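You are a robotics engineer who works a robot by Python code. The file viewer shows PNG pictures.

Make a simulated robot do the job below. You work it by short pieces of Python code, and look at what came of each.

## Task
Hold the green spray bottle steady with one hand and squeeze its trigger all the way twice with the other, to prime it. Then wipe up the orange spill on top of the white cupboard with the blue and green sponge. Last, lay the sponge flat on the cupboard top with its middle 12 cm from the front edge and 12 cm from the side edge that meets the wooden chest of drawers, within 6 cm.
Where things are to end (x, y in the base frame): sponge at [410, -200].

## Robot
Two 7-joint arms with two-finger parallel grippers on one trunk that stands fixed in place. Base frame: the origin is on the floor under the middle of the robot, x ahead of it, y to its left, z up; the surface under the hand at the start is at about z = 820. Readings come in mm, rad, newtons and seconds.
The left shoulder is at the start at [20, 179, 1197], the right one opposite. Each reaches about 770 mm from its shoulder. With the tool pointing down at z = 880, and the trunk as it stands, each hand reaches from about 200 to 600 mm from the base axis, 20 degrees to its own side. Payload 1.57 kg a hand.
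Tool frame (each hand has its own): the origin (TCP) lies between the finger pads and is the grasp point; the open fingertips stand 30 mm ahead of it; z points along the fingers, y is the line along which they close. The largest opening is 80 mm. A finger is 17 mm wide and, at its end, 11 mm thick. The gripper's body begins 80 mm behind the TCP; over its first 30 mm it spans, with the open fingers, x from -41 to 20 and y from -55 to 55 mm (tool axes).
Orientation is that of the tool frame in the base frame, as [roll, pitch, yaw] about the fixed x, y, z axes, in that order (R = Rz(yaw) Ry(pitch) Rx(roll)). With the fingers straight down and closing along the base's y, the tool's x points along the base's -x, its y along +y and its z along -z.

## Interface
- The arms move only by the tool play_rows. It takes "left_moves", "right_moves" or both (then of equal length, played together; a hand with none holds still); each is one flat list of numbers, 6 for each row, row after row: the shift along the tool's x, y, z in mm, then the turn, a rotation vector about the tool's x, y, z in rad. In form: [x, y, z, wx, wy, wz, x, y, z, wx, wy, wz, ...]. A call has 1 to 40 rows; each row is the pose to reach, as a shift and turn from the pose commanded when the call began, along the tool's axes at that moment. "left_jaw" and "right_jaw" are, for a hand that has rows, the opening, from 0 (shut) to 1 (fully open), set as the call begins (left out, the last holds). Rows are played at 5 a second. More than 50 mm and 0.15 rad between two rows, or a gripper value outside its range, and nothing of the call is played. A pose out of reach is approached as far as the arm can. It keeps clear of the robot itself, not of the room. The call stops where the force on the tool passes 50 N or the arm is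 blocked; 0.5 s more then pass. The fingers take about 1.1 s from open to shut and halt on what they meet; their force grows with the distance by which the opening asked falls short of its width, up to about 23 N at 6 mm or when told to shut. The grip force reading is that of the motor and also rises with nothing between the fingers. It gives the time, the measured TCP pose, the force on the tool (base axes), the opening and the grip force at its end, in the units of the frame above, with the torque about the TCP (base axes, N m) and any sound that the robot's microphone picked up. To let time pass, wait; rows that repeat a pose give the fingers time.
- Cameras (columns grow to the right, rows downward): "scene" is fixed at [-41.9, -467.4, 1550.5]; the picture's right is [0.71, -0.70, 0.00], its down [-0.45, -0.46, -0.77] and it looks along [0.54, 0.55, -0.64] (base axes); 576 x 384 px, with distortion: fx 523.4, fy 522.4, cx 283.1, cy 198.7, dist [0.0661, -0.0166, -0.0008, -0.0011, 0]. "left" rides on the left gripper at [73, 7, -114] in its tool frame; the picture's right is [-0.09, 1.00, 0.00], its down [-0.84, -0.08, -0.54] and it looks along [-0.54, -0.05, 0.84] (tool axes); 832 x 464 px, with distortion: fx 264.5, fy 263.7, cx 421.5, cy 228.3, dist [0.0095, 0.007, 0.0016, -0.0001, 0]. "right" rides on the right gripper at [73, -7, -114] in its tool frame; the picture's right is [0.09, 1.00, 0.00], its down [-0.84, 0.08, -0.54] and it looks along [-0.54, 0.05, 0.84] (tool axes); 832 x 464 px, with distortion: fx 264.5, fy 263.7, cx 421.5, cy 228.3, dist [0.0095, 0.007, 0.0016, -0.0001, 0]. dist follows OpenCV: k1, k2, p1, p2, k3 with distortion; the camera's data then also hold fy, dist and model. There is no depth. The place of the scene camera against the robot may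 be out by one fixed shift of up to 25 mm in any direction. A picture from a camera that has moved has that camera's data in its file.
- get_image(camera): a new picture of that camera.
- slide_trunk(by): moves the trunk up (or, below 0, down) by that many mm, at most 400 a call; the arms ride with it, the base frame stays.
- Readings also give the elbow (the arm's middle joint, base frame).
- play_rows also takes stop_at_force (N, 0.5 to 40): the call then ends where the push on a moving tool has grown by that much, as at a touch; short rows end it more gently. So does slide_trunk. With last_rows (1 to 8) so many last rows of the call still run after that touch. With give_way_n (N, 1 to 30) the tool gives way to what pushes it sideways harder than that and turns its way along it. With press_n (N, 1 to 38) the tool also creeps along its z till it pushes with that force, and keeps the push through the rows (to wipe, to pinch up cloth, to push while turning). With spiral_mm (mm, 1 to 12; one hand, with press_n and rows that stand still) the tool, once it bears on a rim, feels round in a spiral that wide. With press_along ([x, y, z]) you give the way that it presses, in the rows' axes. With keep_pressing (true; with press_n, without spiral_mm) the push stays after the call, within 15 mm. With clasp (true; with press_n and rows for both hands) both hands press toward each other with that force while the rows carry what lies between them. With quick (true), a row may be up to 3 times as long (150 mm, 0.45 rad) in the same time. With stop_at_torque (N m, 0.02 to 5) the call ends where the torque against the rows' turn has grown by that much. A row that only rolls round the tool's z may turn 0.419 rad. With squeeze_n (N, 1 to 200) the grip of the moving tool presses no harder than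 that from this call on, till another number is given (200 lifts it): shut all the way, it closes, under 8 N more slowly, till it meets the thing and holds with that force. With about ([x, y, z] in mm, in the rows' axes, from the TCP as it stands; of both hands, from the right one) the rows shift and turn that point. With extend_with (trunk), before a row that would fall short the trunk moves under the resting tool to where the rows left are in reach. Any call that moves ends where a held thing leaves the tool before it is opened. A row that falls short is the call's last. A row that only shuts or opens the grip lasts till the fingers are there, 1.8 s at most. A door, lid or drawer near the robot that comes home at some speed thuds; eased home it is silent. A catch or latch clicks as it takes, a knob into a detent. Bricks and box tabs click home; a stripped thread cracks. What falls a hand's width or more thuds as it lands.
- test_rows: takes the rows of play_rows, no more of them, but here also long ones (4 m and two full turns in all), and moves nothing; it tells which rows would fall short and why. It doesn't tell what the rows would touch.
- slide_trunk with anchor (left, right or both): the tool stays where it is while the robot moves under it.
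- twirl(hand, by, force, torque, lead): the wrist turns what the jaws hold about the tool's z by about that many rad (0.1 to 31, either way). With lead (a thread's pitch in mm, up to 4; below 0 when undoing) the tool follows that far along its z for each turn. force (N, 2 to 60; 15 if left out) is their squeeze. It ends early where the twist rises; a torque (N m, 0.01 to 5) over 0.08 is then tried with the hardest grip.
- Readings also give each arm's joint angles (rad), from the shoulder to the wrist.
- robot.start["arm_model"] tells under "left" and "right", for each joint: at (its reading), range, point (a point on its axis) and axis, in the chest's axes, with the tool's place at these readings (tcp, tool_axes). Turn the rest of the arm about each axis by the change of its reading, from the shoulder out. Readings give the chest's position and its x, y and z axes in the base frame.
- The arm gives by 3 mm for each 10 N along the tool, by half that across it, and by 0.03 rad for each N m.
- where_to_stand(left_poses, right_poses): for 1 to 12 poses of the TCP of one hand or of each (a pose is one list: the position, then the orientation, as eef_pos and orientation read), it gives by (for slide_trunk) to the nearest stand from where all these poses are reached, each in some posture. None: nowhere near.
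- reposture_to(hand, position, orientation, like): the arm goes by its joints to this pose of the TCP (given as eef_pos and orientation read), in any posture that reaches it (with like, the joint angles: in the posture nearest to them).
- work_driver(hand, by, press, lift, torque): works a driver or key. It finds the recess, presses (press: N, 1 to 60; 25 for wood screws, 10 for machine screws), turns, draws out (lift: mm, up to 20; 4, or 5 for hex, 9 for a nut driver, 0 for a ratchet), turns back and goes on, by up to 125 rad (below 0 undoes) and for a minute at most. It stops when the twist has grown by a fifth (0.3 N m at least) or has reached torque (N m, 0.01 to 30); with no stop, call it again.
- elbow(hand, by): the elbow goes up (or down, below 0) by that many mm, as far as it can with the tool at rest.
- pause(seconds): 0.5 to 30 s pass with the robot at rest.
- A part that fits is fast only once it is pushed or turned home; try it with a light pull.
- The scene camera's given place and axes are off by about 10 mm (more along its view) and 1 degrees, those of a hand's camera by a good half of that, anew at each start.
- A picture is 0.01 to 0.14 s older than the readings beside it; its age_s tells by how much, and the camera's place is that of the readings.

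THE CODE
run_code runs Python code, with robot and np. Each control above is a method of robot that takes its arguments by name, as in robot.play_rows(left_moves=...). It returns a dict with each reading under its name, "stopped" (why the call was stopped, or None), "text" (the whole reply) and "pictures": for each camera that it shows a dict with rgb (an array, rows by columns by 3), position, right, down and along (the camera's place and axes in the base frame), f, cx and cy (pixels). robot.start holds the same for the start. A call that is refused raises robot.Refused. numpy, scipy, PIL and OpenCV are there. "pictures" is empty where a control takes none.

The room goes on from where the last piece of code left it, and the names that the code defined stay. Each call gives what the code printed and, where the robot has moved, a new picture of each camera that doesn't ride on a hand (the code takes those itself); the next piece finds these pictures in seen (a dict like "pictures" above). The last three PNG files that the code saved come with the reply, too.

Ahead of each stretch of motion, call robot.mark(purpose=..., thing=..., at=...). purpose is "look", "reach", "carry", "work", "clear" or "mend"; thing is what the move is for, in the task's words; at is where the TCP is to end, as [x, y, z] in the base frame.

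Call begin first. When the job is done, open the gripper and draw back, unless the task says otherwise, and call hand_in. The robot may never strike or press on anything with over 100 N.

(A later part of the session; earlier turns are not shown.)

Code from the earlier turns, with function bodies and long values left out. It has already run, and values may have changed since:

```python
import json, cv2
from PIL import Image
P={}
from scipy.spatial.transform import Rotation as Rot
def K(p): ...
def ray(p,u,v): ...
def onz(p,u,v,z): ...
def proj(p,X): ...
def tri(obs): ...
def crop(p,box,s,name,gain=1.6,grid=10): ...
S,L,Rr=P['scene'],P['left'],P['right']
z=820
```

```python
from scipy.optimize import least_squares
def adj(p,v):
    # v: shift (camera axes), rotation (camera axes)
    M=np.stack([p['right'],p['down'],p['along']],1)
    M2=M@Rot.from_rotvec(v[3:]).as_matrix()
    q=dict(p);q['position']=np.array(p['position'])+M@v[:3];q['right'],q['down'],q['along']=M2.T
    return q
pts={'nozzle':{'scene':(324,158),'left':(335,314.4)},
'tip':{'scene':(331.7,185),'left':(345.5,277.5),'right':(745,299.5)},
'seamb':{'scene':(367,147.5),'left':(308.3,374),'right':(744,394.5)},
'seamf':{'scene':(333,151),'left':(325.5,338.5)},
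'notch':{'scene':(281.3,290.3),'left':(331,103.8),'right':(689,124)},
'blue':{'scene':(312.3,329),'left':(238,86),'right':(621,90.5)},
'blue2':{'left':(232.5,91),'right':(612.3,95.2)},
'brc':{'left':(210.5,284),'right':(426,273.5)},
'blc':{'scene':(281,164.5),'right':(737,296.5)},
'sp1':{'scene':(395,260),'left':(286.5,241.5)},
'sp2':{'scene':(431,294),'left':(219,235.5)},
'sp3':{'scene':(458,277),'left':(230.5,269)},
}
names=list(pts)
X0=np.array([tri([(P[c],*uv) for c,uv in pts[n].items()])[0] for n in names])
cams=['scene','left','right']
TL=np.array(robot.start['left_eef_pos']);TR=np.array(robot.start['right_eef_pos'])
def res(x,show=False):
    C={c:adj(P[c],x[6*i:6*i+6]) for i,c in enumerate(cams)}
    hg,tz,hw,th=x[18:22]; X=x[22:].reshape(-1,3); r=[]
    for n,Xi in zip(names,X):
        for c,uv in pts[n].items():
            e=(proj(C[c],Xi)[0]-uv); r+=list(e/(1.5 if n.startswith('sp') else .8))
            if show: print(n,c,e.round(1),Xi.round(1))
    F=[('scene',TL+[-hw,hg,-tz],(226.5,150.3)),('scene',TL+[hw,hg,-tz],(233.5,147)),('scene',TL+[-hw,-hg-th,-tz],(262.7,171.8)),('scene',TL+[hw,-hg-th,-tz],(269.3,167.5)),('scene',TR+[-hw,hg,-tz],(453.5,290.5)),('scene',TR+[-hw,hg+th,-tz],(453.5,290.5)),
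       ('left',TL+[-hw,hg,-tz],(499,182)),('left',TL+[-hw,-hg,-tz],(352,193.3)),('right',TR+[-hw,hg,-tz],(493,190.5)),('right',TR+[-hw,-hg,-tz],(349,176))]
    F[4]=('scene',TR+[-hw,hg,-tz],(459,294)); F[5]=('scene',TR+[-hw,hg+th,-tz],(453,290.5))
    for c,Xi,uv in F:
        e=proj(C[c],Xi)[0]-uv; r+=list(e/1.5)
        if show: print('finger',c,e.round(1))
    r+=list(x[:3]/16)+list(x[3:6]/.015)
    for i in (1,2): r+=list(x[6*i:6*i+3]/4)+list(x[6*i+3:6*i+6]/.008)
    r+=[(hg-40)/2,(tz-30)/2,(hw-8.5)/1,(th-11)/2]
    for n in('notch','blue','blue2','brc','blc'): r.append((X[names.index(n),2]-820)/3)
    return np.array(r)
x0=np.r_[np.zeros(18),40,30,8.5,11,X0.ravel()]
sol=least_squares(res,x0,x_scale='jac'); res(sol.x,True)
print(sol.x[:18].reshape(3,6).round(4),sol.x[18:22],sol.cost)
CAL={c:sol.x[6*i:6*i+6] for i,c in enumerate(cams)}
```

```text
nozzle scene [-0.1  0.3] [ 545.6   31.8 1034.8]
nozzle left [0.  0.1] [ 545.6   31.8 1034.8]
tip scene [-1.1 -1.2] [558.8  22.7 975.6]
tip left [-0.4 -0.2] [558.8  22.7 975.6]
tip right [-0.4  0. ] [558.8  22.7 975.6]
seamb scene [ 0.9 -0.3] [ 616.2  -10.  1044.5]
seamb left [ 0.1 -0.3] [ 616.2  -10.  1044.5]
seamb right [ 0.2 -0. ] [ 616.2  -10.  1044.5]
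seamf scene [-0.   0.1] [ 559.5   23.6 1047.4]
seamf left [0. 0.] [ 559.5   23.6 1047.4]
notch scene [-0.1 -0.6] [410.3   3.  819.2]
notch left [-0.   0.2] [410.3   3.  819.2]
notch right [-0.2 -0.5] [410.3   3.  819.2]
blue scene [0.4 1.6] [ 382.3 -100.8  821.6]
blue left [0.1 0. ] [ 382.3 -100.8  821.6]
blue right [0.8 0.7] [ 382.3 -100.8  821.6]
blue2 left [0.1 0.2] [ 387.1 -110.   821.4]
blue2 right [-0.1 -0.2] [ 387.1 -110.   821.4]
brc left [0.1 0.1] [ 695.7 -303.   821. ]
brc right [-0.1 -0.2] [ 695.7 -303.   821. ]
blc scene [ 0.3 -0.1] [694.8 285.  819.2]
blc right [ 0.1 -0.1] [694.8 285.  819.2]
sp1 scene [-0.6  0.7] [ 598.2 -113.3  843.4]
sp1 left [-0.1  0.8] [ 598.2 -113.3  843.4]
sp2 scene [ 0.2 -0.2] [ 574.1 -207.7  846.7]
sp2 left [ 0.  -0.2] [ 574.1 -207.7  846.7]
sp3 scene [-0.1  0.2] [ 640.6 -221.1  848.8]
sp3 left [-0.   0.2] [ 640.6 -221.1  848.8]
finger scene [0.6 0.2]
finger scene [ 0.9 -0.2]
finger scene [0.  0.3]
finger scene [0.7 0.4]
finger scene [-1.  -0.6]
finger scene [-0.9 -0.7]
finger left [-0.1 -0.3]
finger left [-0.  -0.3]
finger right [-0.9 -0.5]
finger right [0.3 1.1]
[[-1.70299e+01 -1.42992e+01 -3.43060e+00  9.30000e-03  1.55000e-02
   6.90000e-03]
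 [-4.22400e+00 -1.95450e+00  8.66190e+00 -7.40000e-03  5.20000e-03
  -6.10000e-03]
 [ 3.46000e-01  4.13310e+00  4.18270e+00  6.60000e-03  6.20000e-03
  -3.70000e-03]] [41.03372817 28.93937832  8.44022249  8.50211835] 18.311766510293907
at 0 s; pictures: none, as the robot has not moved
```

```python
C0={c:adj(P[c],CAL[c]) for c in cams}
from PIL import ImageDraw
def rect(p,o,e1,e2,r1,r2,s,name=None,step=10,lab=20):
    a=np.arange(r1[0],r1[1],1/s);b=np.arange(r2[1],r2[0],-1/s)
    A,B=np.meshgrid(a,b)
    X=np.array(o,float)+A[...,None]*np.array(e1)+B[...,None]*np.array(e2)
    Xc=X.reshape(-1,3)-p['position']
    x=Xc@p['right'];y=Xc@p['down'];z=Xc@p['along'];bad=z<1;z[bad]=1
    x/=z;y/=z;k1,k2,p1,p2,k3=p['dist'];rr=x*x+y*y;g=1+k1*rr+k2*rr*rr
    u=p['f']*(x*g+2*p1*x*y+p2*(rr+2*x*x))+p['cx'];v=p['fy']*(y*g+p1*(rr+2*y*y)+2*p2*x*y)+p['cy']
    u[bad]=-9
    img=np.clip(255*(p['rgb']/255.)**0.75*1.2,0,255).astype(np.uint8)
    out=cv2.remap(img,u.reshape(A.shape).astype(np.float32),v.reshape(A.shape).astype(np.float32),cv2.INTER_CUBIC)
    im=Image.fromarray(out);d=ImageDraw.Draw(im,'RGBA')
    for t in range(int(np.ceil(r1[0]/step))*step,int(r1[1]),step):
        d.line([((t-r1[0])*s,0),((t-r1[0])*s,im.height)],fill=(255,255,0,70 if t%lab==0 else 30))
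        if t%lab==0:d.text(((t-r1[0])*s+2,2),str(t),fill=(255,255,0))
    for t in range(int(np.ceil(r2[0]/step))*step,int(r2[1]),step):
        d.line([(0,(r2[1]-t)*s),(im.width,(r2[1]-t)*s)],fill=(255,255,0,70 if t%lab==0 else 30))
        if t%lab==0:d.text((2,(r2[1]-t)*s+2),str(t),fill=(255,255,0))
    if name: im.save(name)
    return im
def hcat(ims,name):
    W=sum(i.width for i in ims);H=max(i.height for i in ims);o=Image.new('RGB',(W,H));x=0
    for i in ims:o.paste(i,(x,0));x+=i.width
    o.save(name)
n=np.array([545.6-616.2,31.8+10,0]);n/=np.linalg.norm(n);print(n,np.degrees(np.arctan2(n[1],n[0])))
B=np.array([616.2,-10,0])+n*18
print(B)
hcat([rect(C0[c],B,-n,[0,0,1],(-90,60),(800,1065),4) for c in('scene','right')],'a.png')
hcat([rect(C0[c],[0,0,820],[0,-1,0],[1,0,0],(-150,360),(270,720),1.3,step=50,lab=50) for c in cams],'b.png')
```

```text
[-0.86048945  0.50946826  0.        ] 149.37158282998897
[600.7111899   -0.82957135   0.        ]
at 0 s; pictures: a.png, b.png
```

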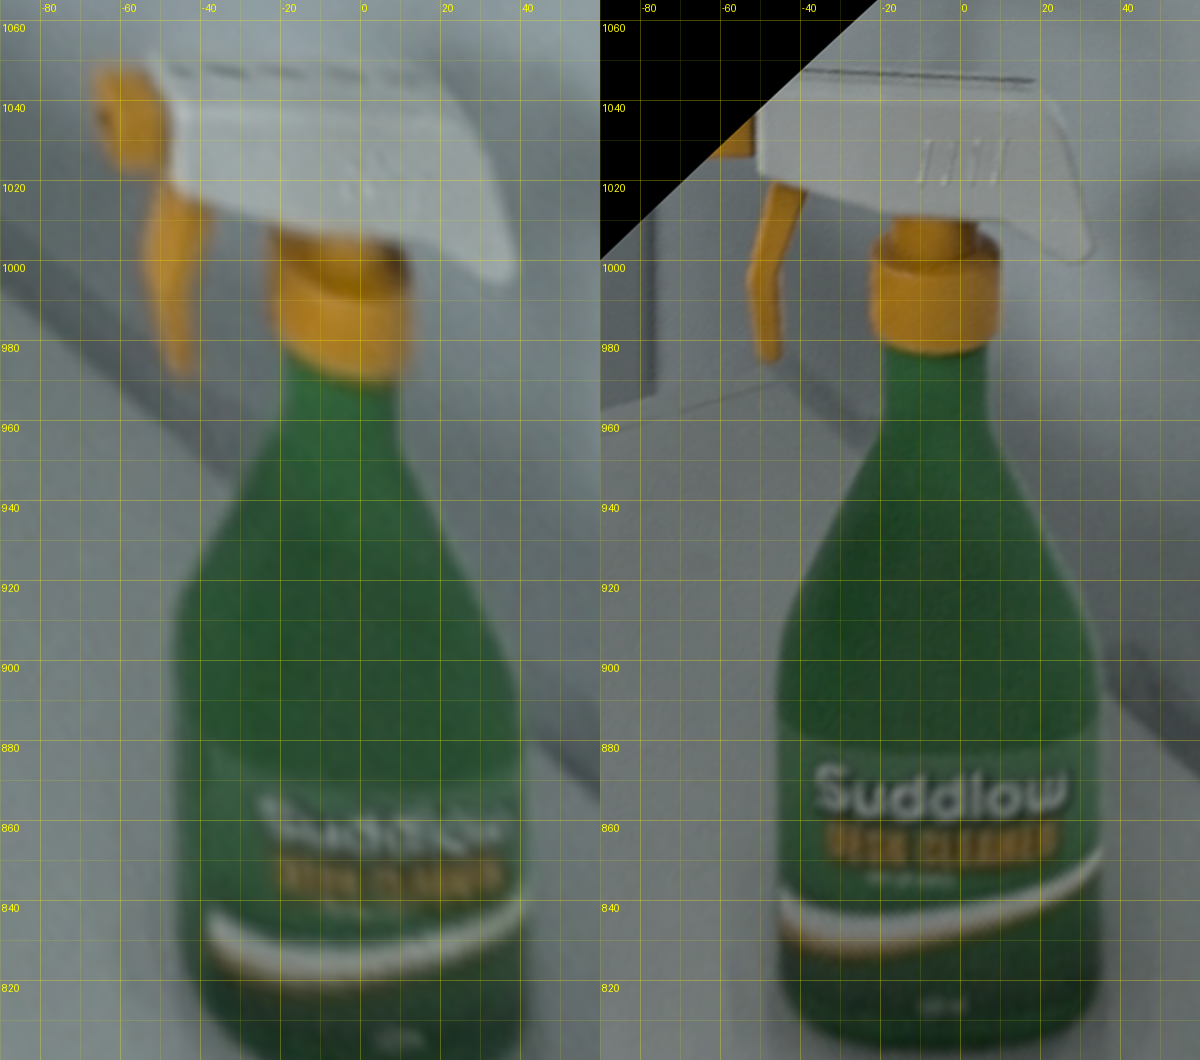

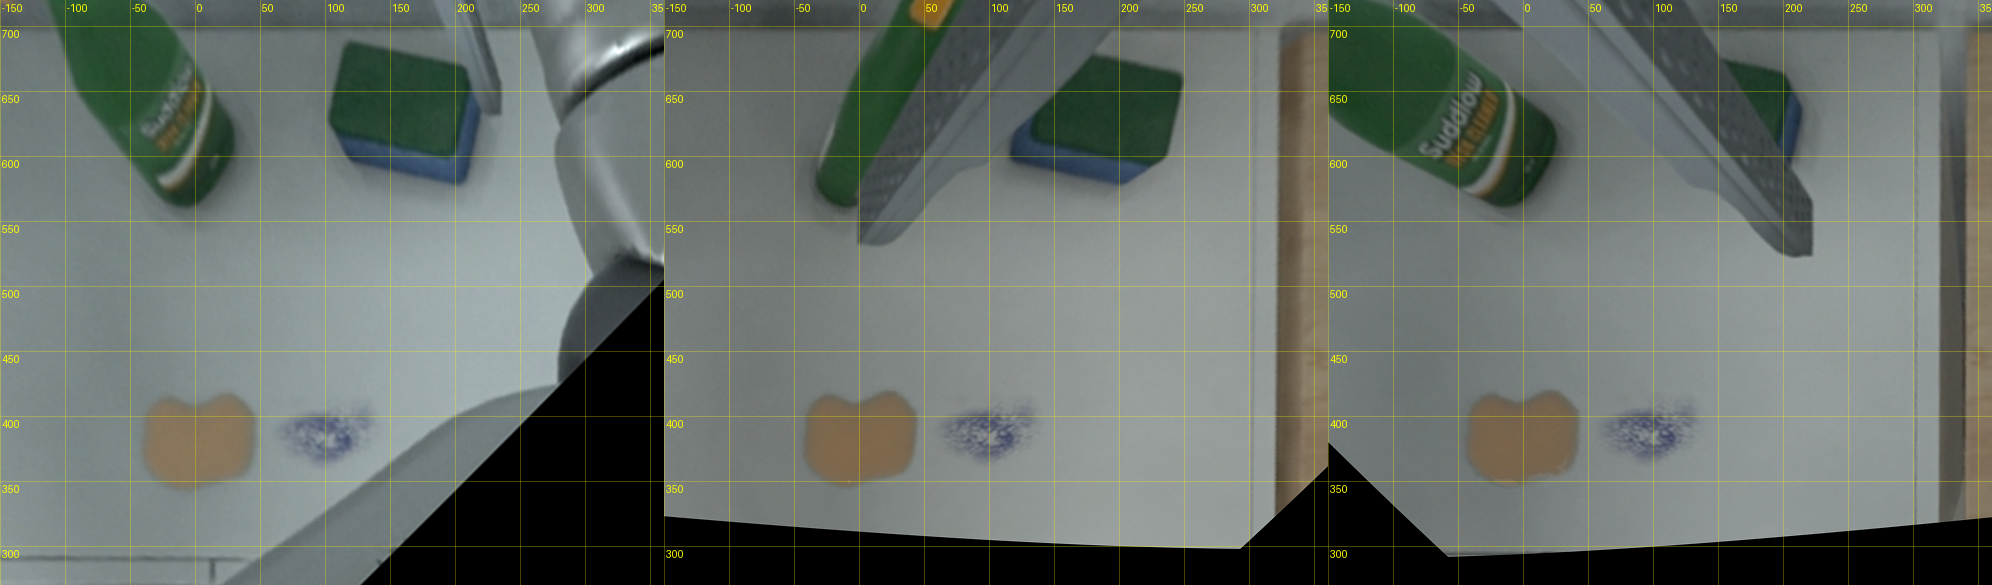

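```python
AX=B+6*n; print(AX)
def Rtool(yaw,pitch,roll=0):
    y=np.radians(yaw);p=np.radians(pitch);a=np.array([np.cos(y),np.sin(y),0]);up=np.array([0,0,1.])
    z=np.cos(p)*a-np.sin(p)*up;x=-np.sin(p)*a-np.cos(p)*up
    return np.stack([x,np.cross(z,x),z],1)@Rot.from_rotvec([0,0,np.radians(roll)]).as_matrix()
def rpy(R): return list(Rot.from_matrix(R).as_euler('xyz'))
def Rof(o): return Rot.from_euler('xyz',o).as_matrix()
ST=robot.start
def pose(h,r=None):
    r=r or ST
    return np.array(r[h+'_eef_pos'],float),Rof(r[h+'_orientation'])
def rows(p0,R0,poses):
    out=[]
    for p,R in poses: out+=list(R0.T@(np.array(p)-p0))+list(Rot.from_matrix(R0.T@R).as_rotvec())
    return [float(v) for v in out]
yawn=149.4
RL=Rtool(yawn-180,25); RR=Rtool(yawn-90,10)
pL=AX+12*n+[0,0,880]; pR=AX+15*n+[0,0,982]
for h,p,R in(('left',pL,RL),('right',pR,RR)):
    r=robot.test_rows(**{h+'_moves':rows(*pose(h),[(p,R)])}); print(h,r['text'])
print(robot.where_to_stand(left_poses=[list(pL)+rpy(RL)],right_poses=[list(pR)+rpy(RR)])['text'])
for pitch in(90,85,80,78,76,74,70):
  for roll in (90,-90):
    R=Rtool(-14,pitch,roll)
    print(pitch,roll,robot.where_to_stand(right_poses=[[619.5,-167,860]+rpy(R)])['text'])
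```

```text
[595.54825319   2.22723819   0.        ]
left every row is in reach
right right hand would fall short: row 1 (row 1: joint 7 at its end (1 is at the shoulder); short by 128.0 mm and 0.559 rad; another posture of the arm reaches the last pose; with extend_with the robot looks for a place from which the rows are in reach)
by: -200.0
90 90 by: None
90 -90 by: None
85 90 by: None
85 -90 by: None
80 90 by: None
80 -90 by: None
78 90 by: None
78 -90 by: None
76 90 by: None
76 -90 by: None
74 90 by: None
74 -90 by: None
70 90 by: -100.0
70 -90 by: -100.0
at 0 s; pictures: scene
```

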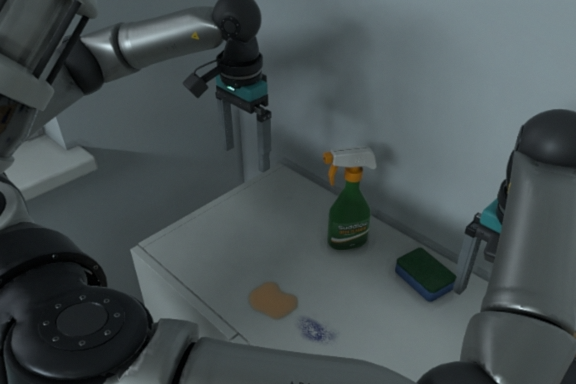

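```python
AM=robot.start['arm_model']
def fk(h,q,chest=np.array([0.9,0.1,1196.9])):
    m=AM[h];R=np.eye(3);t=np.zeros(3);J=[]
    for i in range(7):
        a=np.array(m['axis'][i]);a=a/np.linalg.norm(a);pt=np.array(m['point'][i])
        J.append(R@pt+t+chest)
        Ri=Rot.from_rotvec(a*(q[i]-m['at'][i])).as_matrix()
        t=t+R@(pt-Ri@pt);R=R@Ri
    return R@np.array(m['tcp'])+t+chest,R@np.array(m['tool_axes']).T,np.array(J)
def ik(h,p,R,q0,dz=0,w=.02):
    rg=np.array(AM[h]['range']);ch=np.array([0.9,0.1,1196.9+dz])
    def f(q):
        a,b,_=fk(h,q,ch);return np.r_[(a-p)/100,Rot.from_matrix(b@R.T).as_rotvec(),w*(q-q0)]
    s=least_squares(f,np.clip(q0,rg[:,0]+.031,rg[:,1]-.031),bounds=(rg[:,0]+.03,rg[:,1]-.03))
    a,b,J=fk(h,s.x,ch)
    return s.x,np.linalg.norm(a-p),Rot.from_matrix(b@R.T).magnitude(),J
from scipy.spatial.transform import Slerp
def follow(h,p0,R0,p1,R1,q,dz=0,N=15):
    sl=Slerp([0,1],Rot.from_matrix([R0,R1]))
    for t in np.linspace(0,1,N+1)[1:]:
        q,e,er,J=ik(h,p0+(p1-p0)*t,sl(t).as_matrix(),q,dz)
    return q,e,er,J
np.set_printoptions(suppress=True,precision=3,linewidth=160)
for dz in(0,-100,-200):
    for h,p,R in(('left',pL,RL),('right',pR,RR),('right',pR,Rtool(yawn-90,10,180))):
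        q0=np.array(ST[h+'_joint angles']);p0,R0=pose(h)
        q,e,er,J=follow(h,p0+[0,0,dz],R0,p,R,q0,dz)
        print(dz,h,q.round(2),round(e,1),round(er,3),'elbow',J[3].round(),'wrist',J[5].round())
rng=np.random.default_rng(0);rg=np.array(AM['right']['range'])
for roll in (0,180):
    print('roll',roll)
    for k in range(14):
        q0=rng.uniform(rg[:,0],rg[:,1]);R=Rtool(yawn-90,10,roll)
        q,e,er,J=ik('right',pR,R,q0,w=.002)
        if e<2 and er<.02: print(q.round(2),J[3].round())
```

```text
0 left [ 0.73  0.43 -1.04  1.39 -2.83  0.45 -2.57] 0.0 0.001 elbow [ 216.  277. 1002.] wrist [422. 105. 969.]
0 right [ 1.56  0.45 -2.26  1.23 -1.98 -0.57 -2.62] 0.0 0.0 elbow [ 292. -287. 1175.] wrist [ 477. -168. 1018.]
0 right [ 0.74  0.36 -0.66  1.23 -1.35  0.67 -1.13] 0.0 0.0 elbow [ 226. -266. 1007.] wrist [ 477. -168. 1018.]
-100 left [ 1.07  0.58 -1.29  1.62 -2.73  0.62 -2.29] 0.0 0.0 elbow [251. 315. 979.] wrist [421. 105. 969.]
-100 right [ 1.84  0.51 -2.31  1.41 -1.96 -0.47 -2.5 ] 0.0 0.0 elbow [ 281. -302. 1148.] wrist [ 477. -168. 1018.]
-100 right [ 0.93  0.47 -0.76  1.41 -1.46  0.66 -0.74] 0.0 0.0 elbow [ 248. -295.  953.] wrist [ 477. -168. 1018.]
-200 left [ 1.26  0.6  -1.24  1.72 -2.49  0.8  -2.39] 0.0 0.0 elbow [266. 323. 927.] wrist [421. 105. 969.]
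-200 right [ 2.09  0.5  -2.37  1.45 -2.07 -0.44 -2.19] 0.0 0.002 elbow [ 261. -300. 1112.] wrist [ 477. -168. 1018.]
-200 right [ 1.19  0.54 -0.86  1.45 -1.46  0.69 -0.49] 0.0 0.0 elbow [ 270. -309.  917.] wrist [ 477. -168. 1018.]
roll 0
[ 1.67  0.34 -2.54  1.23  1.45  0.73  0.45] [ 302. -261. 1202.]
[ 1.66 -0.37  2.54  1.2  -0.69 -1.47 -2.36] [ 299.  -88. 1199.]
[ 1.66 -0.37  2.54  1.2  -0.69 -1.47 -2.36] [ 299.  -88. 1199.]
[ 0.71 -0.37  0.57  1.23 -2.4   1.43  1.74] [ 220.  -88. 1003.]
[ 1.27  0.56 -1.69  1.23 -2.83 -0.36 -2.12] [ 269. -311. 1115.]
[ 1.37  0.54 -1.89  1.23 -2.48 -0.41 -2.36] [ 277. -307. 1136.]
[ 1.32  0.55 -1.8   1.23 -2.64 -0.38 -2.26] [ 273. -309. 1126.]
[ 1.57  0.44 -2.28  1.23 -1.95 -0.58 -2.63] [ 293. -285. 1178.]
[ 0.68  0.26 -0.45  1.23  1.59 -0.8  -1.11] [ 219. -242.  991.]
[ 0.68  0.27 -0.47  1.23  1.61 -0.79 -1.11] [ 219. -243.  992.]
[ 0.61  0.02 -0.06  1.23 -1.88  1.07  1.99] [ 211. -182.  974.]
roll 180
[ 0.67 -0.31  0.45  1.23  0.84 -1.37  1.8 ] [ 216. -103.  993.]
[ 1.04  0.55 -1.28  1.23 -0.52  0.38 -1.54] [ 251. -307. 1070.]
[ 0.99  0.53 -1.2   1.23 -0.66  0.41 -1.45] [ 248. -304. 1062.]
[ 1.06  0.55 -1.32  1.23 -0.44  0.37 -1.59] [ 253. -308. 1075.]
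[ 1.66 -0.37  2.54  1.2   2.45  1.47 -2.36] [ 299.  -88. 1199.]
[ 1.06  0.55 -1.33  1.23 -0.43  0.37 -1.6 ] [ 254. -309. 1076.]
[ 1.66 -0.37  2.54  1.2  -0.7  -1.47  0.78] [ 299.  -88. 1199.]
[ 1.44  0.52 -2.02  1.23 -2.28 -0.45  0.67] [ 282. -302. 1150.]
[ 0.62 -0.12  0.13  1.23 -2.05  1.2  -1.21] [ 211. -149.  977.]
at 0 s; pictures: none, as the robot has not moved
```

```python
RR=Rtool(yawn-90,10,180)
r=robot.test_rows(right_moves=rows(*pose('right'),[(pR,RR)])); print(r['text'])
def Rsp(lean,yaw=-14,side=0):
    # fingers close along the sponge's short axis, camera on the +y side; lean = tool z tipped forward
    a=np.array([np.cos(np.radians(yaw)),np.sin(np.radians(yaw)),0]);b=np.array([-a[1],a[0],0])
    R=np.stack([b,a,[0,0,-1.]],1)
    return Rot.from_rotvec(-b*np.radians(lean)).as_matrix()@R
print(Rsp(15),np.linalg.det(Rsp(15)))
for lean in (8,10,12,14,16,18,20):
    R=Rsp(lean);a=np.array([.97,-.242,0])
    tip=np.array([619.5,-167,838.]);p=tip-30*R[:,2]
    out=[]
    for dz in(0,-60,-130):
        q,e,er,J=ik('right',p,R,np.array([1.4,.3,-1,.8,-1.5,1.4,-1]),dz,w=.002);out.append((round(q[3],2),round(e,1),round(er,3)))
    print(lean,p.round(),out,robot.where_to_stand(right_poses=[list(p)+rpy(R)])['text'],'|',robot.test_rows(right_moves=rows(*pose('right'),[(p,R)]))['text'])
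for q4 in(.035,.2,.4,.6,.8): 
    J=fk('right',[1.4,.3,-1,q4,-1.5,1.4,-1])[2];print(q4,np.linalg.norm(J[5]-J[1]))
```

```text
every row is in reach
[[ 0.242  0.937  0.251]
 [ 0.97  -0.234 -0.063]
 [ 0.     0.259 -0.966]] 0.9999999999999999
8 [ 615. -166.  868.] [(np.float64(0.2), np.float64(3.5), 0.067), (np.float64(0.2), np.float64(1.4), 0.027), (np.float64(0.2), np.float64(0.7), 0.014)] by: None | right hand would fall short: row 1 (row 1: the arm is stretched; short by 25.0 mm and 0.14 rad; no clear posture reaches the last pose from here; it does with the tool turned by [0.262, -0.454, 0.052] rad about the base axes; with extend_with the robot looks for a place from which the rows are in reach)
10 [ 614. -166.  868.] [(np.float64(0.2), np.float64(1.9), 0.037), (np.float64(0.31), np.float64(0.0), 0.0), (np.float64(0.45), np.float64(0.0), 0.0)] by: None | right hand would fall short: row 1 (row 1: the arm is stretched; short by 13.0 mm and 0.07 rad; the last pose is in reach with the trunk moved by -50.0 mm; with extend_with the robot looks for a place from which the rows are in reach)
12 [ 613. -165.  867.] [(np.float64(0.2), np.float64(0.3), 0.007), (np.float64(0.55), np.float64(0.0), 0.0), (np.float64(0.62), np.float64(0.0), 0.0)] by: None | every row is in reach
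14 [ 612. -165.  867.] [(np.float64(0.48), np.float64(0.0), 0.0), (np.float64(0.68), np.float64(0.0), 0.0), (np.float64(0.74), np.float64(0.0), 0.0)] by: None | every row is in reach
16 [ 611. -165.  867.] [(np.float64(0.63), np.float64(0.0), 0.0), (np.float64(0.78), np.float64(0.0), 0.0), (np.float64(0.83), np.float64(0.0), 0.0)] by: None | every row is in reach
18 [ 611. -165.  867.] [(np.float64(0.73), np.float64(0.0), 0.0), (np.float64(0.87), np.float64(0.0), 0.0), (np.float64(0.92), np.float64(0.0), 0.0)] by: -100.0 | every row is in reach
20 [ 610. -165.  866.] [(np.float64(0.81), np.float64(0.0), 0.0), (np.float64(0.94), np.float64(0.0), 0.0), (np.float64(0.99), np.float64(0.0), 0.0)] by: -100.0 | every row is in reach
0.035 560.9606502639481
0.2 562.9059431691277
0.4 560.1390510722572
0.6 551.784395935272
0.8 537.9258708558039
at 0 s; pictures: scene
```

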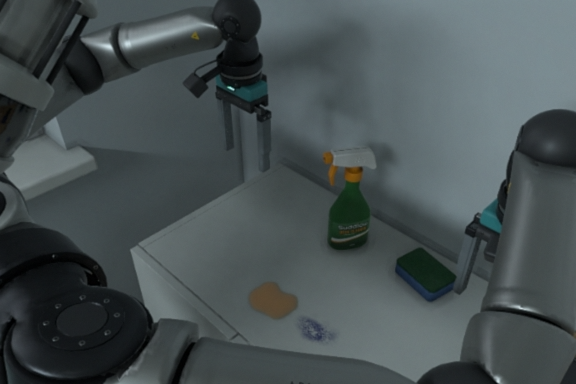

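```python
from scipy.interpolate import CubicSpline, PchipInterpolator
from scipy.spatial.transform import RotationSpline
def ease(t,a=.25):
    # trapezoid speed profile
    t=np.asarray(t,float);v=1/(1-a)
    return np.where(t<a,v*t*t/(2*a),np.where(t>1-a,1-v*(1-t)**2/(2*a),v*(t-a/2)))
def path(keys,N,ts=None,a=.25):
    ts=np.linspace(0,1,len(keys)) if ts is None else np.array(ts,float)
    ps=np.array([k[0] for k in keys],float);Rs=Rot.from_matrix([k[1] for k in keys])
    fp=PchipInterpolator(ts,ps);fr=Slerp(ts,Rs)
    s=np.clip(ease(np.arange(1,N+1)/N,a),0,1)
    return [(fp(t),fr(t).as_matrix()) for t in s]
def steps(p0,R0,ps):
    al=[(p0,R0)]+ps
    return max(np.linalg.norm(b[0]-a[0]) for a,b in zip(al,al[1:])),max(Rot.from_matrix(a[1].T@b[1]).magnitude() for a,b in zip(al,al[1:]))
CMD={h:pose(h) for h in('left','right')}
def brief(r):
    print('t',r['clock'],'stopped',r['stopped'])
    for h in('left','right'):
        print(h,r[h+'_eef_pos'],r[h+'_orientation'],'F',r[h+'_contact_force'],'M',r[h+'_moment'],'w',r[h+'_width'],'g',r[h+'_gripper_force'],'q',r[h+'_joint angles'],'el',r[h+'_elbow'])
    print('chest',r['chest position'],[l for l in r['text'].split('\n') if not l.startswith(('left_','right_','chest','clock','trunk'))])
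def play(left=None,right=None,test=False,quiet=False,**kw):
    global ST
    a={}
    for h,ps in(('left',left),('right',right)):
        if ps is not None: a[h+'_moves']=rows(*CMD[h],ps)
    if test: 
        print([np.round(steps(*CMD[h],ps),3) for h,ps in(('left',left),('right',right)) if ps is not None],robot.test_rows(**a)['text']);return
    r=robot.play_rows(**a,**kw);ST=r
    for h,ps in(('left',left),('right',right)):
        if ps is not None:
            CMD[h]=(np.array(ps[-1][0],float),ps[-1][1]) if (r['stopped'] is None and 'press_n' not in kw and 'give_way_n' not in kw) else pose(h,r)
    if not quiet: brief(r)
    return r
def snap(c):
    return adj(robot.get_image(camera=c)['pictures'][c],CAL[c])
m=np.array([n[1],-n[0],0]);print(m)
preL=AX+85*n+[0,0,888]; preR=pR-72*RR[:,2]
N=22
pl=path([CMD['left'],(preL,RL)],N);pr=path([CMD['right'],(preR,RR)],N)
ql=np.array(ST['left_joint angles']);qr=np.array(ST['right_joint angles'])
def bf(X): d=X-AX; return np.array([d@n,d@m,X[2]]).round()
for (p,R),(p2,R2) in list(zip(pl,pr))[1::2]:
    ql,_,_,Jl=ik('left',p,R,ql);qr,_,_,Jr=ik('right',p2,R2,qr)
    print('L tip',bf(p+30*R[:,2]),'cam',(p+R@[73,7,-114]).round(),'| R tips',bf(p2+R2@[0,50,30]),bf(p2+R2@[0,-50,30]),'cam',(p2+R2@[73,-7,-114]).round(),'wr',Jr[5].round(),'el',Jr[3].round())
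play(pl,pr,test=True)
```

```text
[0.509 0.86  0.   ]
L tip [ 190.   18. 1041.] cam [ 365.  123. 1183.] | R tips [ -14. -320. 1037.] [ -62. -408. 1034.] cam [ 372. -339. 1181.] wr [ 447. -338. 1275.] el [ 205. -405. 1175.]
L tip [ 181.   17. 1029.] cam [ 363.  123. 1165.] | R tips [ -13. -296. 1037.] [ -50. -388. 1025.] cam [ 384. -324. 1179.] wr [ 463. -340. 1269.] el [ 217. -395. 1171.]
L tip [ 165.   16. 1009.] cam [ 361.  124. 1133.] | R tips [ -14. -258. 1037.] [ -30. -354. 1012.] cam [ 404. -300. 1174.] wr [ 484. -344. 1252.] el [ 231. -380. 1164.]
L tip [148.  14. 988.] cam [ 360.  124. 1096.] | R tips [ -16. -218. 1035.] [  -8. -312. 1001.] cam [ 424. -275. 1166.] wr [ 499. -347. 1227.] el [ 241. -367. 1151.]
L tip [131.  13. 967.] cam [ 363.  124. 1058.] | R tips [ -21. -181. 1032.] [  13. -267.  992.] cam [ 442. -251. 1157.] wr [ 505. -347. 1195.] el [ 242. -360. 1133.]
L tip [115.  10. 946.] cam [ 368.  124. 1018.] | R tips [ -26. -147. 1027.] [  31. -219.  987.] cam [ 457. -228. 1144.] wr [ 501. -339. 1160.] el [ 236. -357. 1109.]
L tip [ 98.   8. 926.] cam [376. 124. 977.] | R tips [ -30. -115. 1020.] [  46. -170.  985.] cam [ 469. -204. 1130.] wr [ 490. -323. 1122.] el [ 225. -354. 1082.]
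L tip [ 83.   5. 907.] cam [387. 123. 936.] | R tips [ -34.  -86. 1010.] [  57. -120.  986.] cam [ 479. -179. 1114.] wr [ 474. -296. 1085.] el [ 211. -349. 1053.]
L tip [ 69.   2. 889.] cam [399. 122. 900.] | R tips [-35. -61. 999.] [ 63. -76. 987.] cam [ 486. -155. 1099.] wr [ 456. -263. 1054.] el [ 198. -340. 1029.]
L tip [ 61.   1. 879.] cam [407. 120. 877.] | R tips [-35. -46. 992.] [ 65. -50. 989.] cam [ 489. -139. 1089.] wr [ 445. -238. 1036.] el [ 192. -332. 1016.]
L tip [ 58.   0. 875.] cam [410. 120. 870.] | R tips [-35. -41. 989.] [ 65. -41. 989.] cam [ 490. -133. 1086.] wr [ 441. -229. 1031.] el [ 191. -329. 1012.]
[array([13.155,  0.075]), array([19.018,  0.143])] every row is in reach
at 0 s; pictures: scene
```

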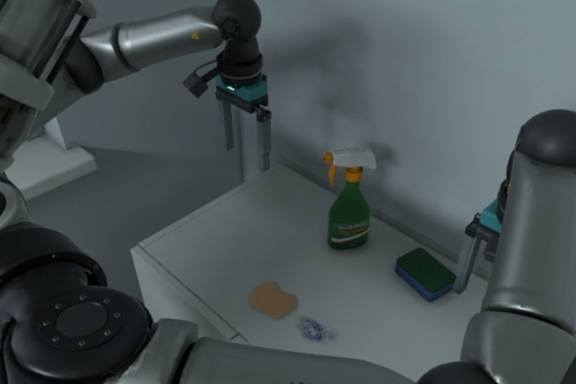

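```python
robot.mark(purpose="reach",thing="green spray bottle",at=[float(v) for v in preL])
r=play(pl,pr)
C1={c:snap(c) for c in cams}
crop(C1['left'],(0,0,832,464),2,'a.png',grid=50);crop(C1['right'],(0,0,832,464),2,'b.png',grid=50)
```

```text
t 4.9 stopped None
left [521.4, 45.4, 887.6] [3.14, 1.133, 2.605] F [-0.3, 0.0, 0.1] M [-0.03, 0.04, 0.01] w 80.0 g 0.1 q [0.49, 0.586, -0.859, 1.74, -2.861, 0.564, -2.628] el [155.5, 321.5, 979.1]
right [546.5, -52.9, 993.2] [-3.113, -1.396, 1.008] F [-0.3, 0.4, 0.3] M [0.01, 0.01, 0.0] w 79.8 g 0.1 q [0.77, 0.696, -0.88, 1.461, -0.995, 0.532, -1.201] el [196.8, -347.1, 1038.1]
chest [0.9, 0.1, 1196.6] ["left joints allow a turn about the tool's z of: [0.349, -2.618]", "right joints allow a turn about the tool's z of: [5.585, -1.92]"]
at 6 s; pictures: scene, a.png, b.png
```

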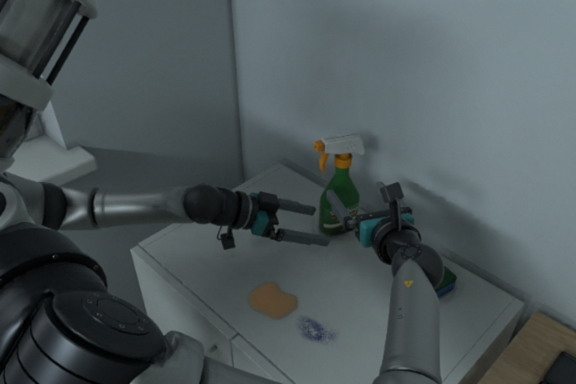

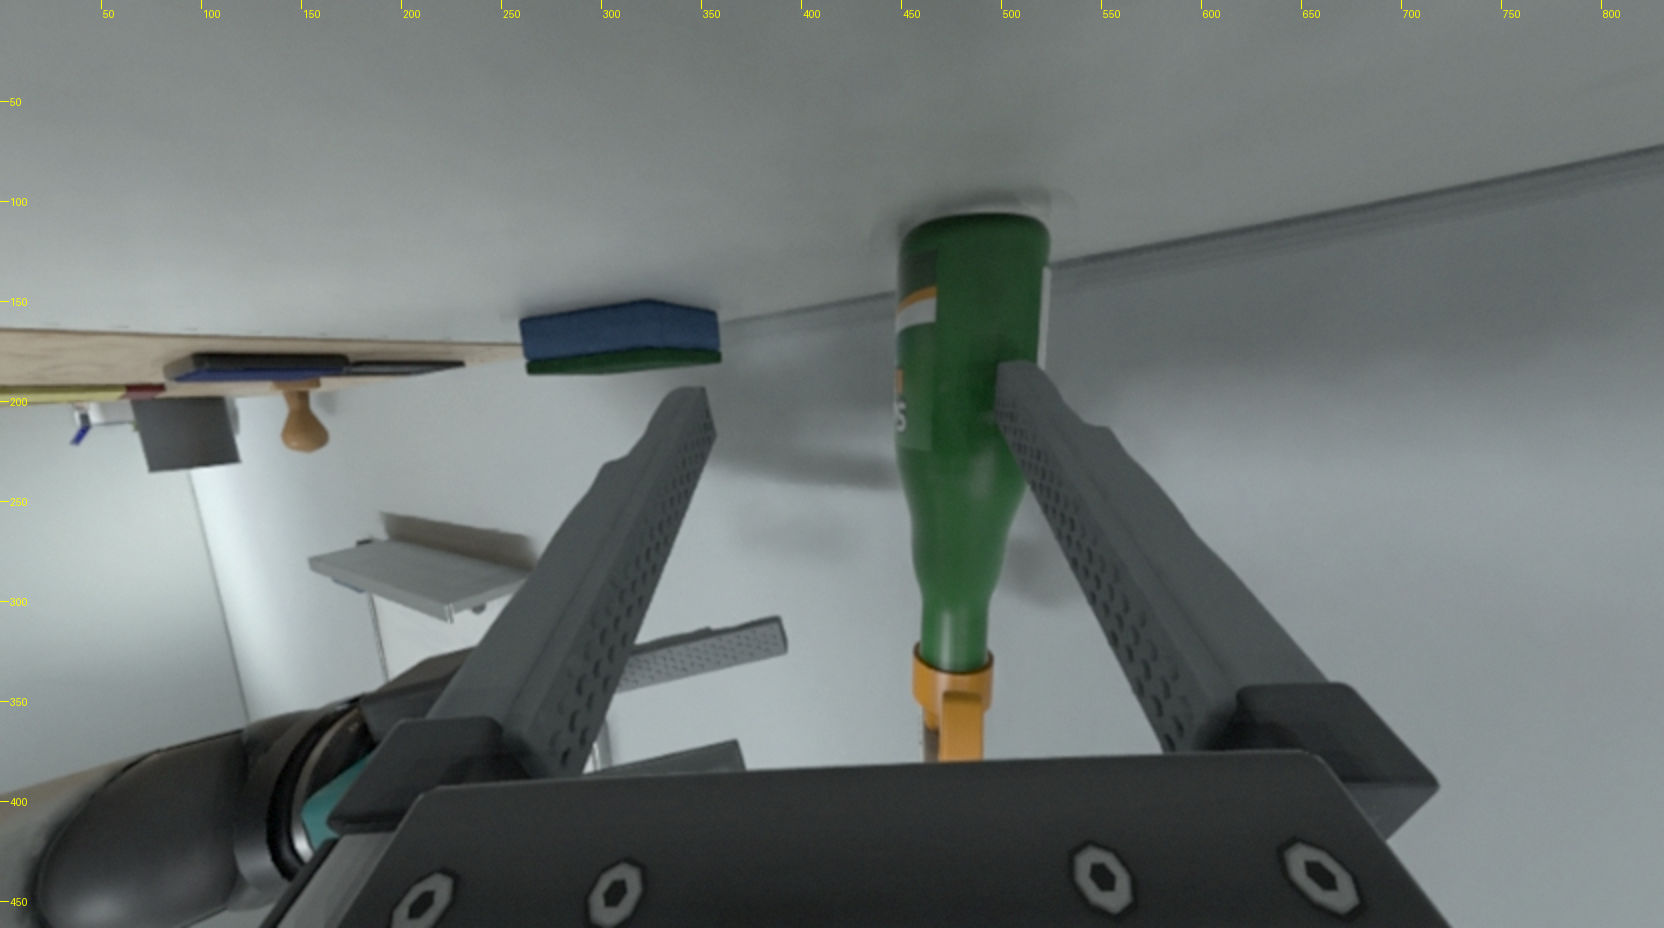

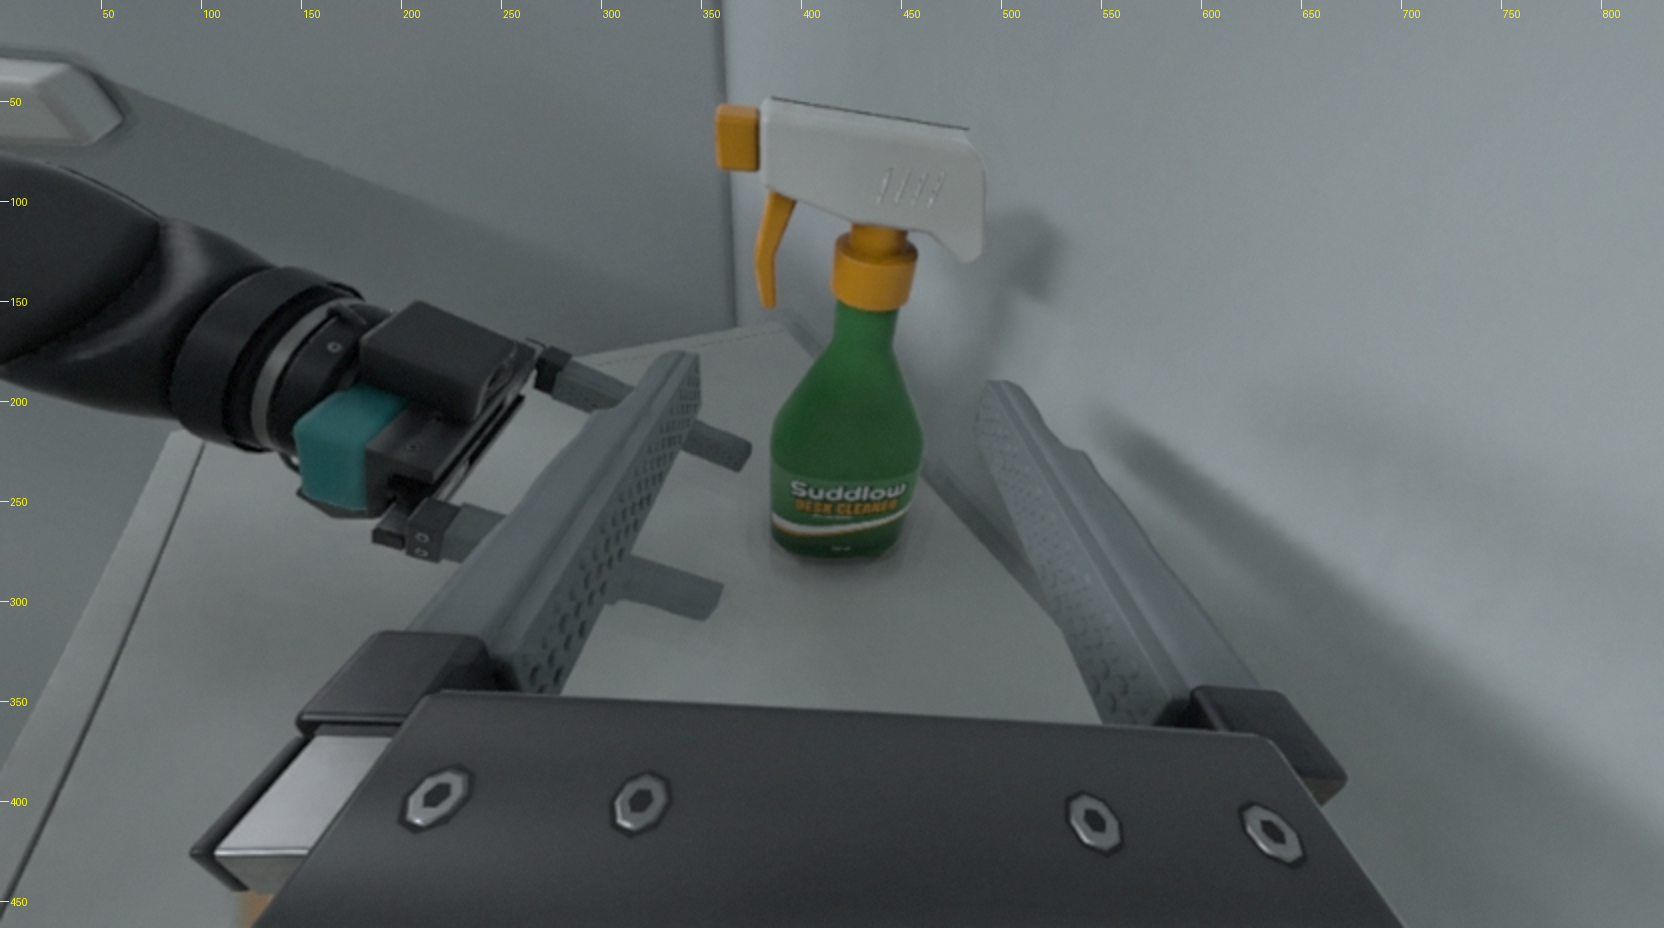

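```python
print(r['text'])
C2={c:snap(c) for c in cams}
print([float(np.abs(C2[c]['rgb'].astype(int)-C1[c]['rgb']).mean()) for c in cams])
crop(C2['scene'],(260,120,470,310),6,'a.png')
crop(C2['left'],(420,90,560,390),4,'b.png')
crop(C2['right'],(340,35,520,295),5,'c.png')
```

```text
clock: 4.9
left_eef_pos: [521.4, 45.4, 887.6]
left_orientation: [3.14, 1.133, 2.605]
left_contact_force: [-0.3, 0.0, 0.1]
left_moment: [-0.03, 0.04, 0.01]
left_width: 80.0
left_gripper_force: 0.1
left_joint angles: [0.49, 0.586, -0.859, 1.74, -2.861, 0.564, -2.628]
left_elbow: [155.5, 321.5, 979.1]
right_eef_pos: [546.5, -52.9, 993.2]
right_orientation: [-3.113, -1.396, 1.008]
right_contact_force: [-0.3, 0.4, 0.3]
right_moment: [0.01, 0.01, 0.0]
right_width: 79.8
right_gripper_force: 0.1
right_joint angles: [0.77, 0.696, -0.88, 1.461, -0.995, 0.532, -1.201]
right_elbow: [196.8, -347.1, 1038.1]
left joints allow a turn about the tool's z of: [0.349, -2.618]
right joints allow a turn about the tool's z of: [5.585, -1.92]
trunk travel left (down, up): [-250.0, 320.0]
chest position: [0.9, 0.1, 1196.6]
chest axes: [[1.0, 0.0, 0.0], [0.0, 1.0, 0.0], [0.0, 0.0, 1.0]]
[1.1240761839313271, 1.4516657686781609, 4.052946783819628]
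at 6 s; pictures: a.png, b.png, c.png
```

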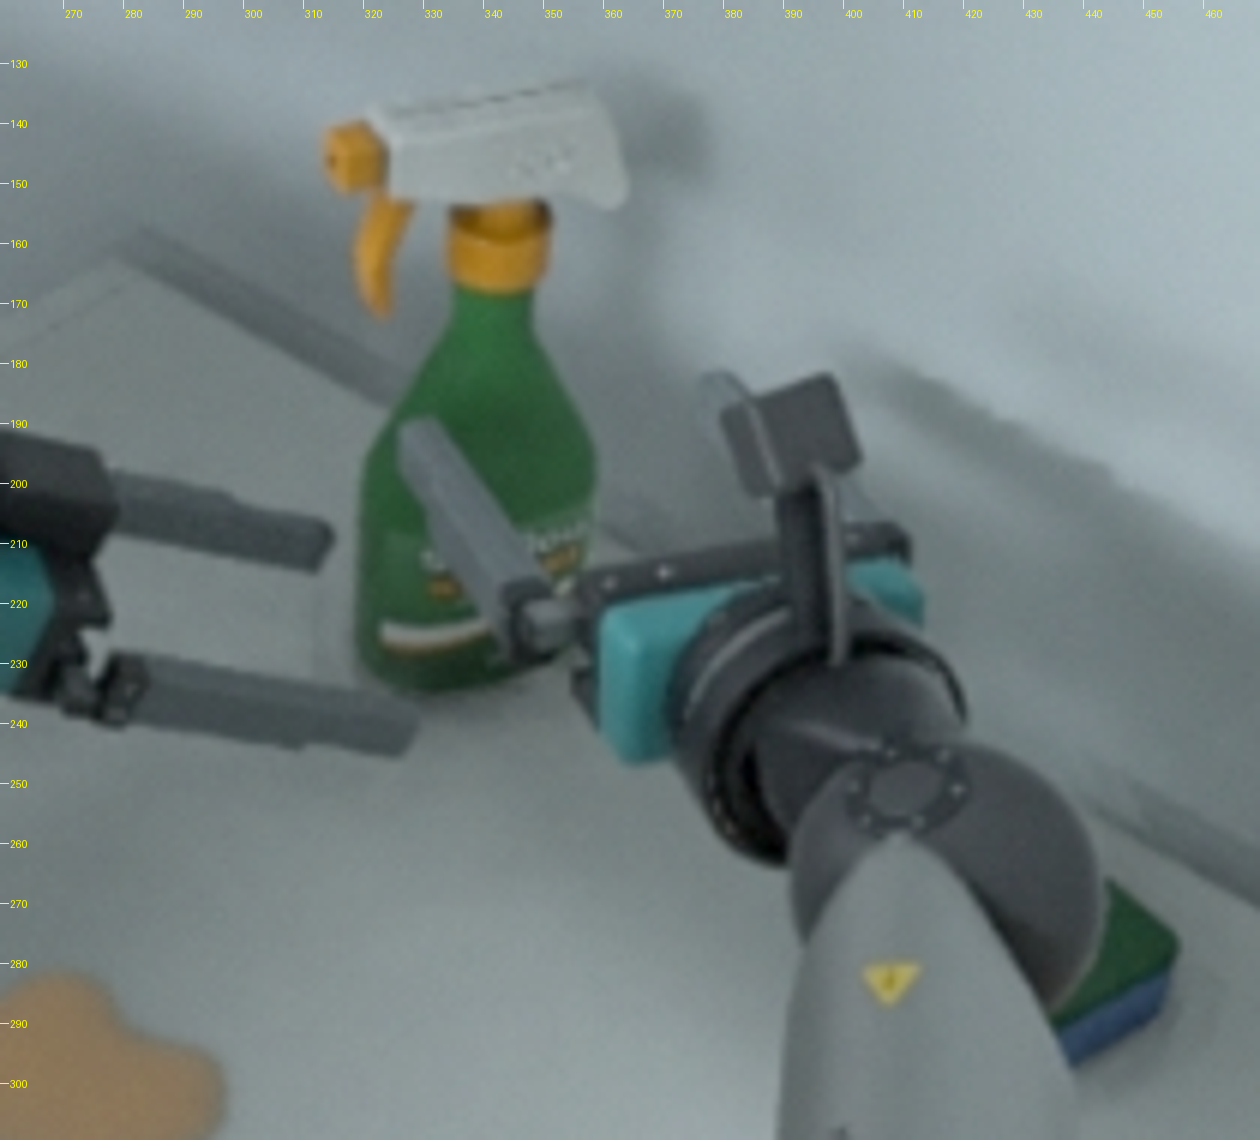

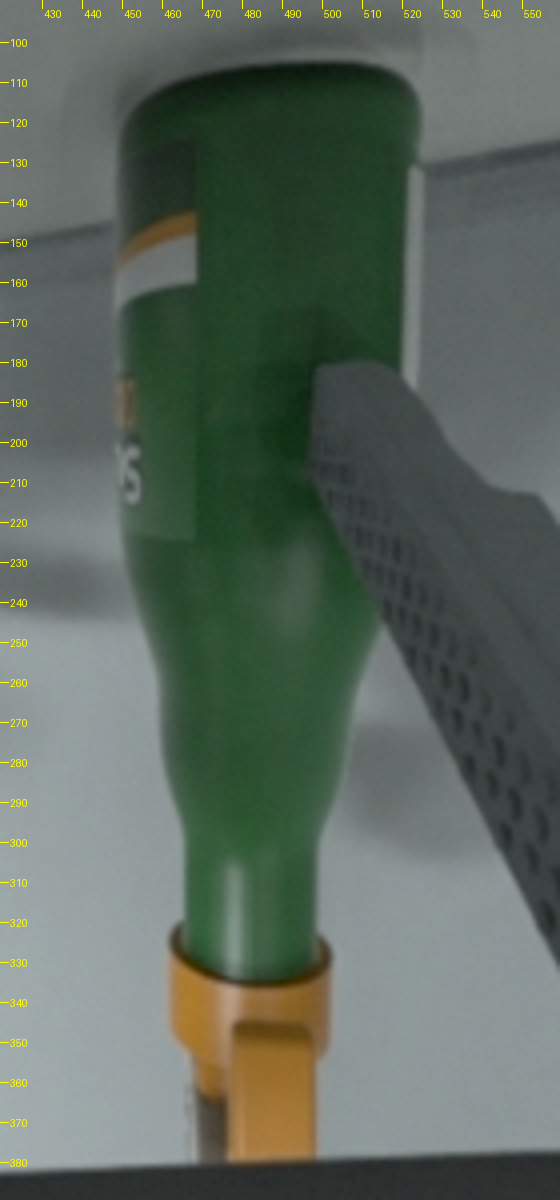

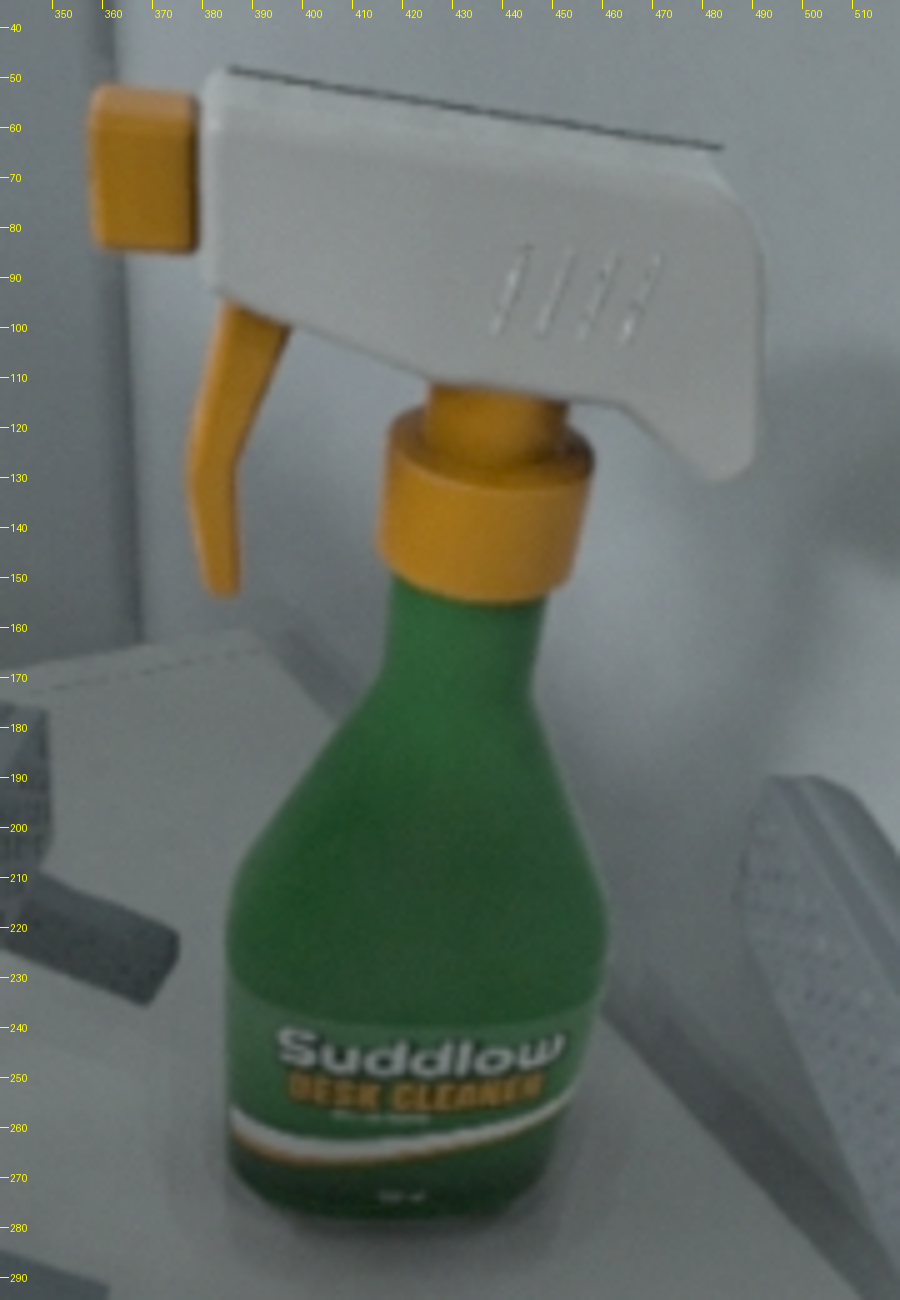

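```python
P2={c:robot.get_image(camera=c)['pictures'][c] for c in cams}
S2,L2,R2=[adj(P2[c],CAL[c]) for c in cams]
print('tip',tri([(S2,322.8,172.3),(L2,488,346),(R2,384.3,153.5)]))
print('seamb',tri([(S2,356,133),(R2,484,64)]),'seamf',tri([(S2,324,138.5),(R2,385,48)]))
print('collar',tri([(S2,342.5,161),(L2,482,336),(R2,436.5,135)]))
crop(P2['left'],(280,290,410,390),8,'a.png')
crop(P2['right'],(300,190,400,320),8,'b.png')
TL2,RL2=pose('left');TR2,RR2=pose('right')
hg,tz,hw,th=sol.x[18:22]
for nm,T,Rm,cs in(('Lf',TL2,RL2,(R2,S2)),('Rf',TR2,RR2,(L2,S2))):
    for sy in(1,-1):
        for sx in(1,-1):
            print(nm,sy,sx,[proj(c,T+Rm@[sx*hw,sy*hg,tz])[0].round(1) for c in cs])
```

```text
tip (array([574.3,  54.8, 974.9]), [1.9, 0.4, 2.1])
seamb (array([ 646.9,   39.2, 1039.6]), [1.3, 1.3]) seamf (array([ 579.3,   62.5, 1046. ]), [1.0, 1.0])
collar (array([611.1,  37.1, 992.2]), [2.0, 0.8, 1.5])
Lf 1 1 [array([369. , 235.8]), array([310.7, 215.5])]
Lf 1 -1 [array([375.1, 226.2]), array([314.4, 209.2])]
Lf -1 1 [array([353.9, 299.9]), array([323.4, 242.8])]
Lf -1 -1 [array([361. , 290.5]), array([327.4, 236.3])]
Rf 1 1 [array([392.8, 326.8]), array([375.5, 182.4])]
Rf 1 -1 [array([388.1, 310.7]), array([375. , 190.7])]
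Rf -1 1 [array([375.1, 391.8]), array([331.8, 189.3])]
Rf -1 -1 [array([368. , 368.7]), array([331.7, 197.7])]
at 6 s; pictures: a.png, b.png
```

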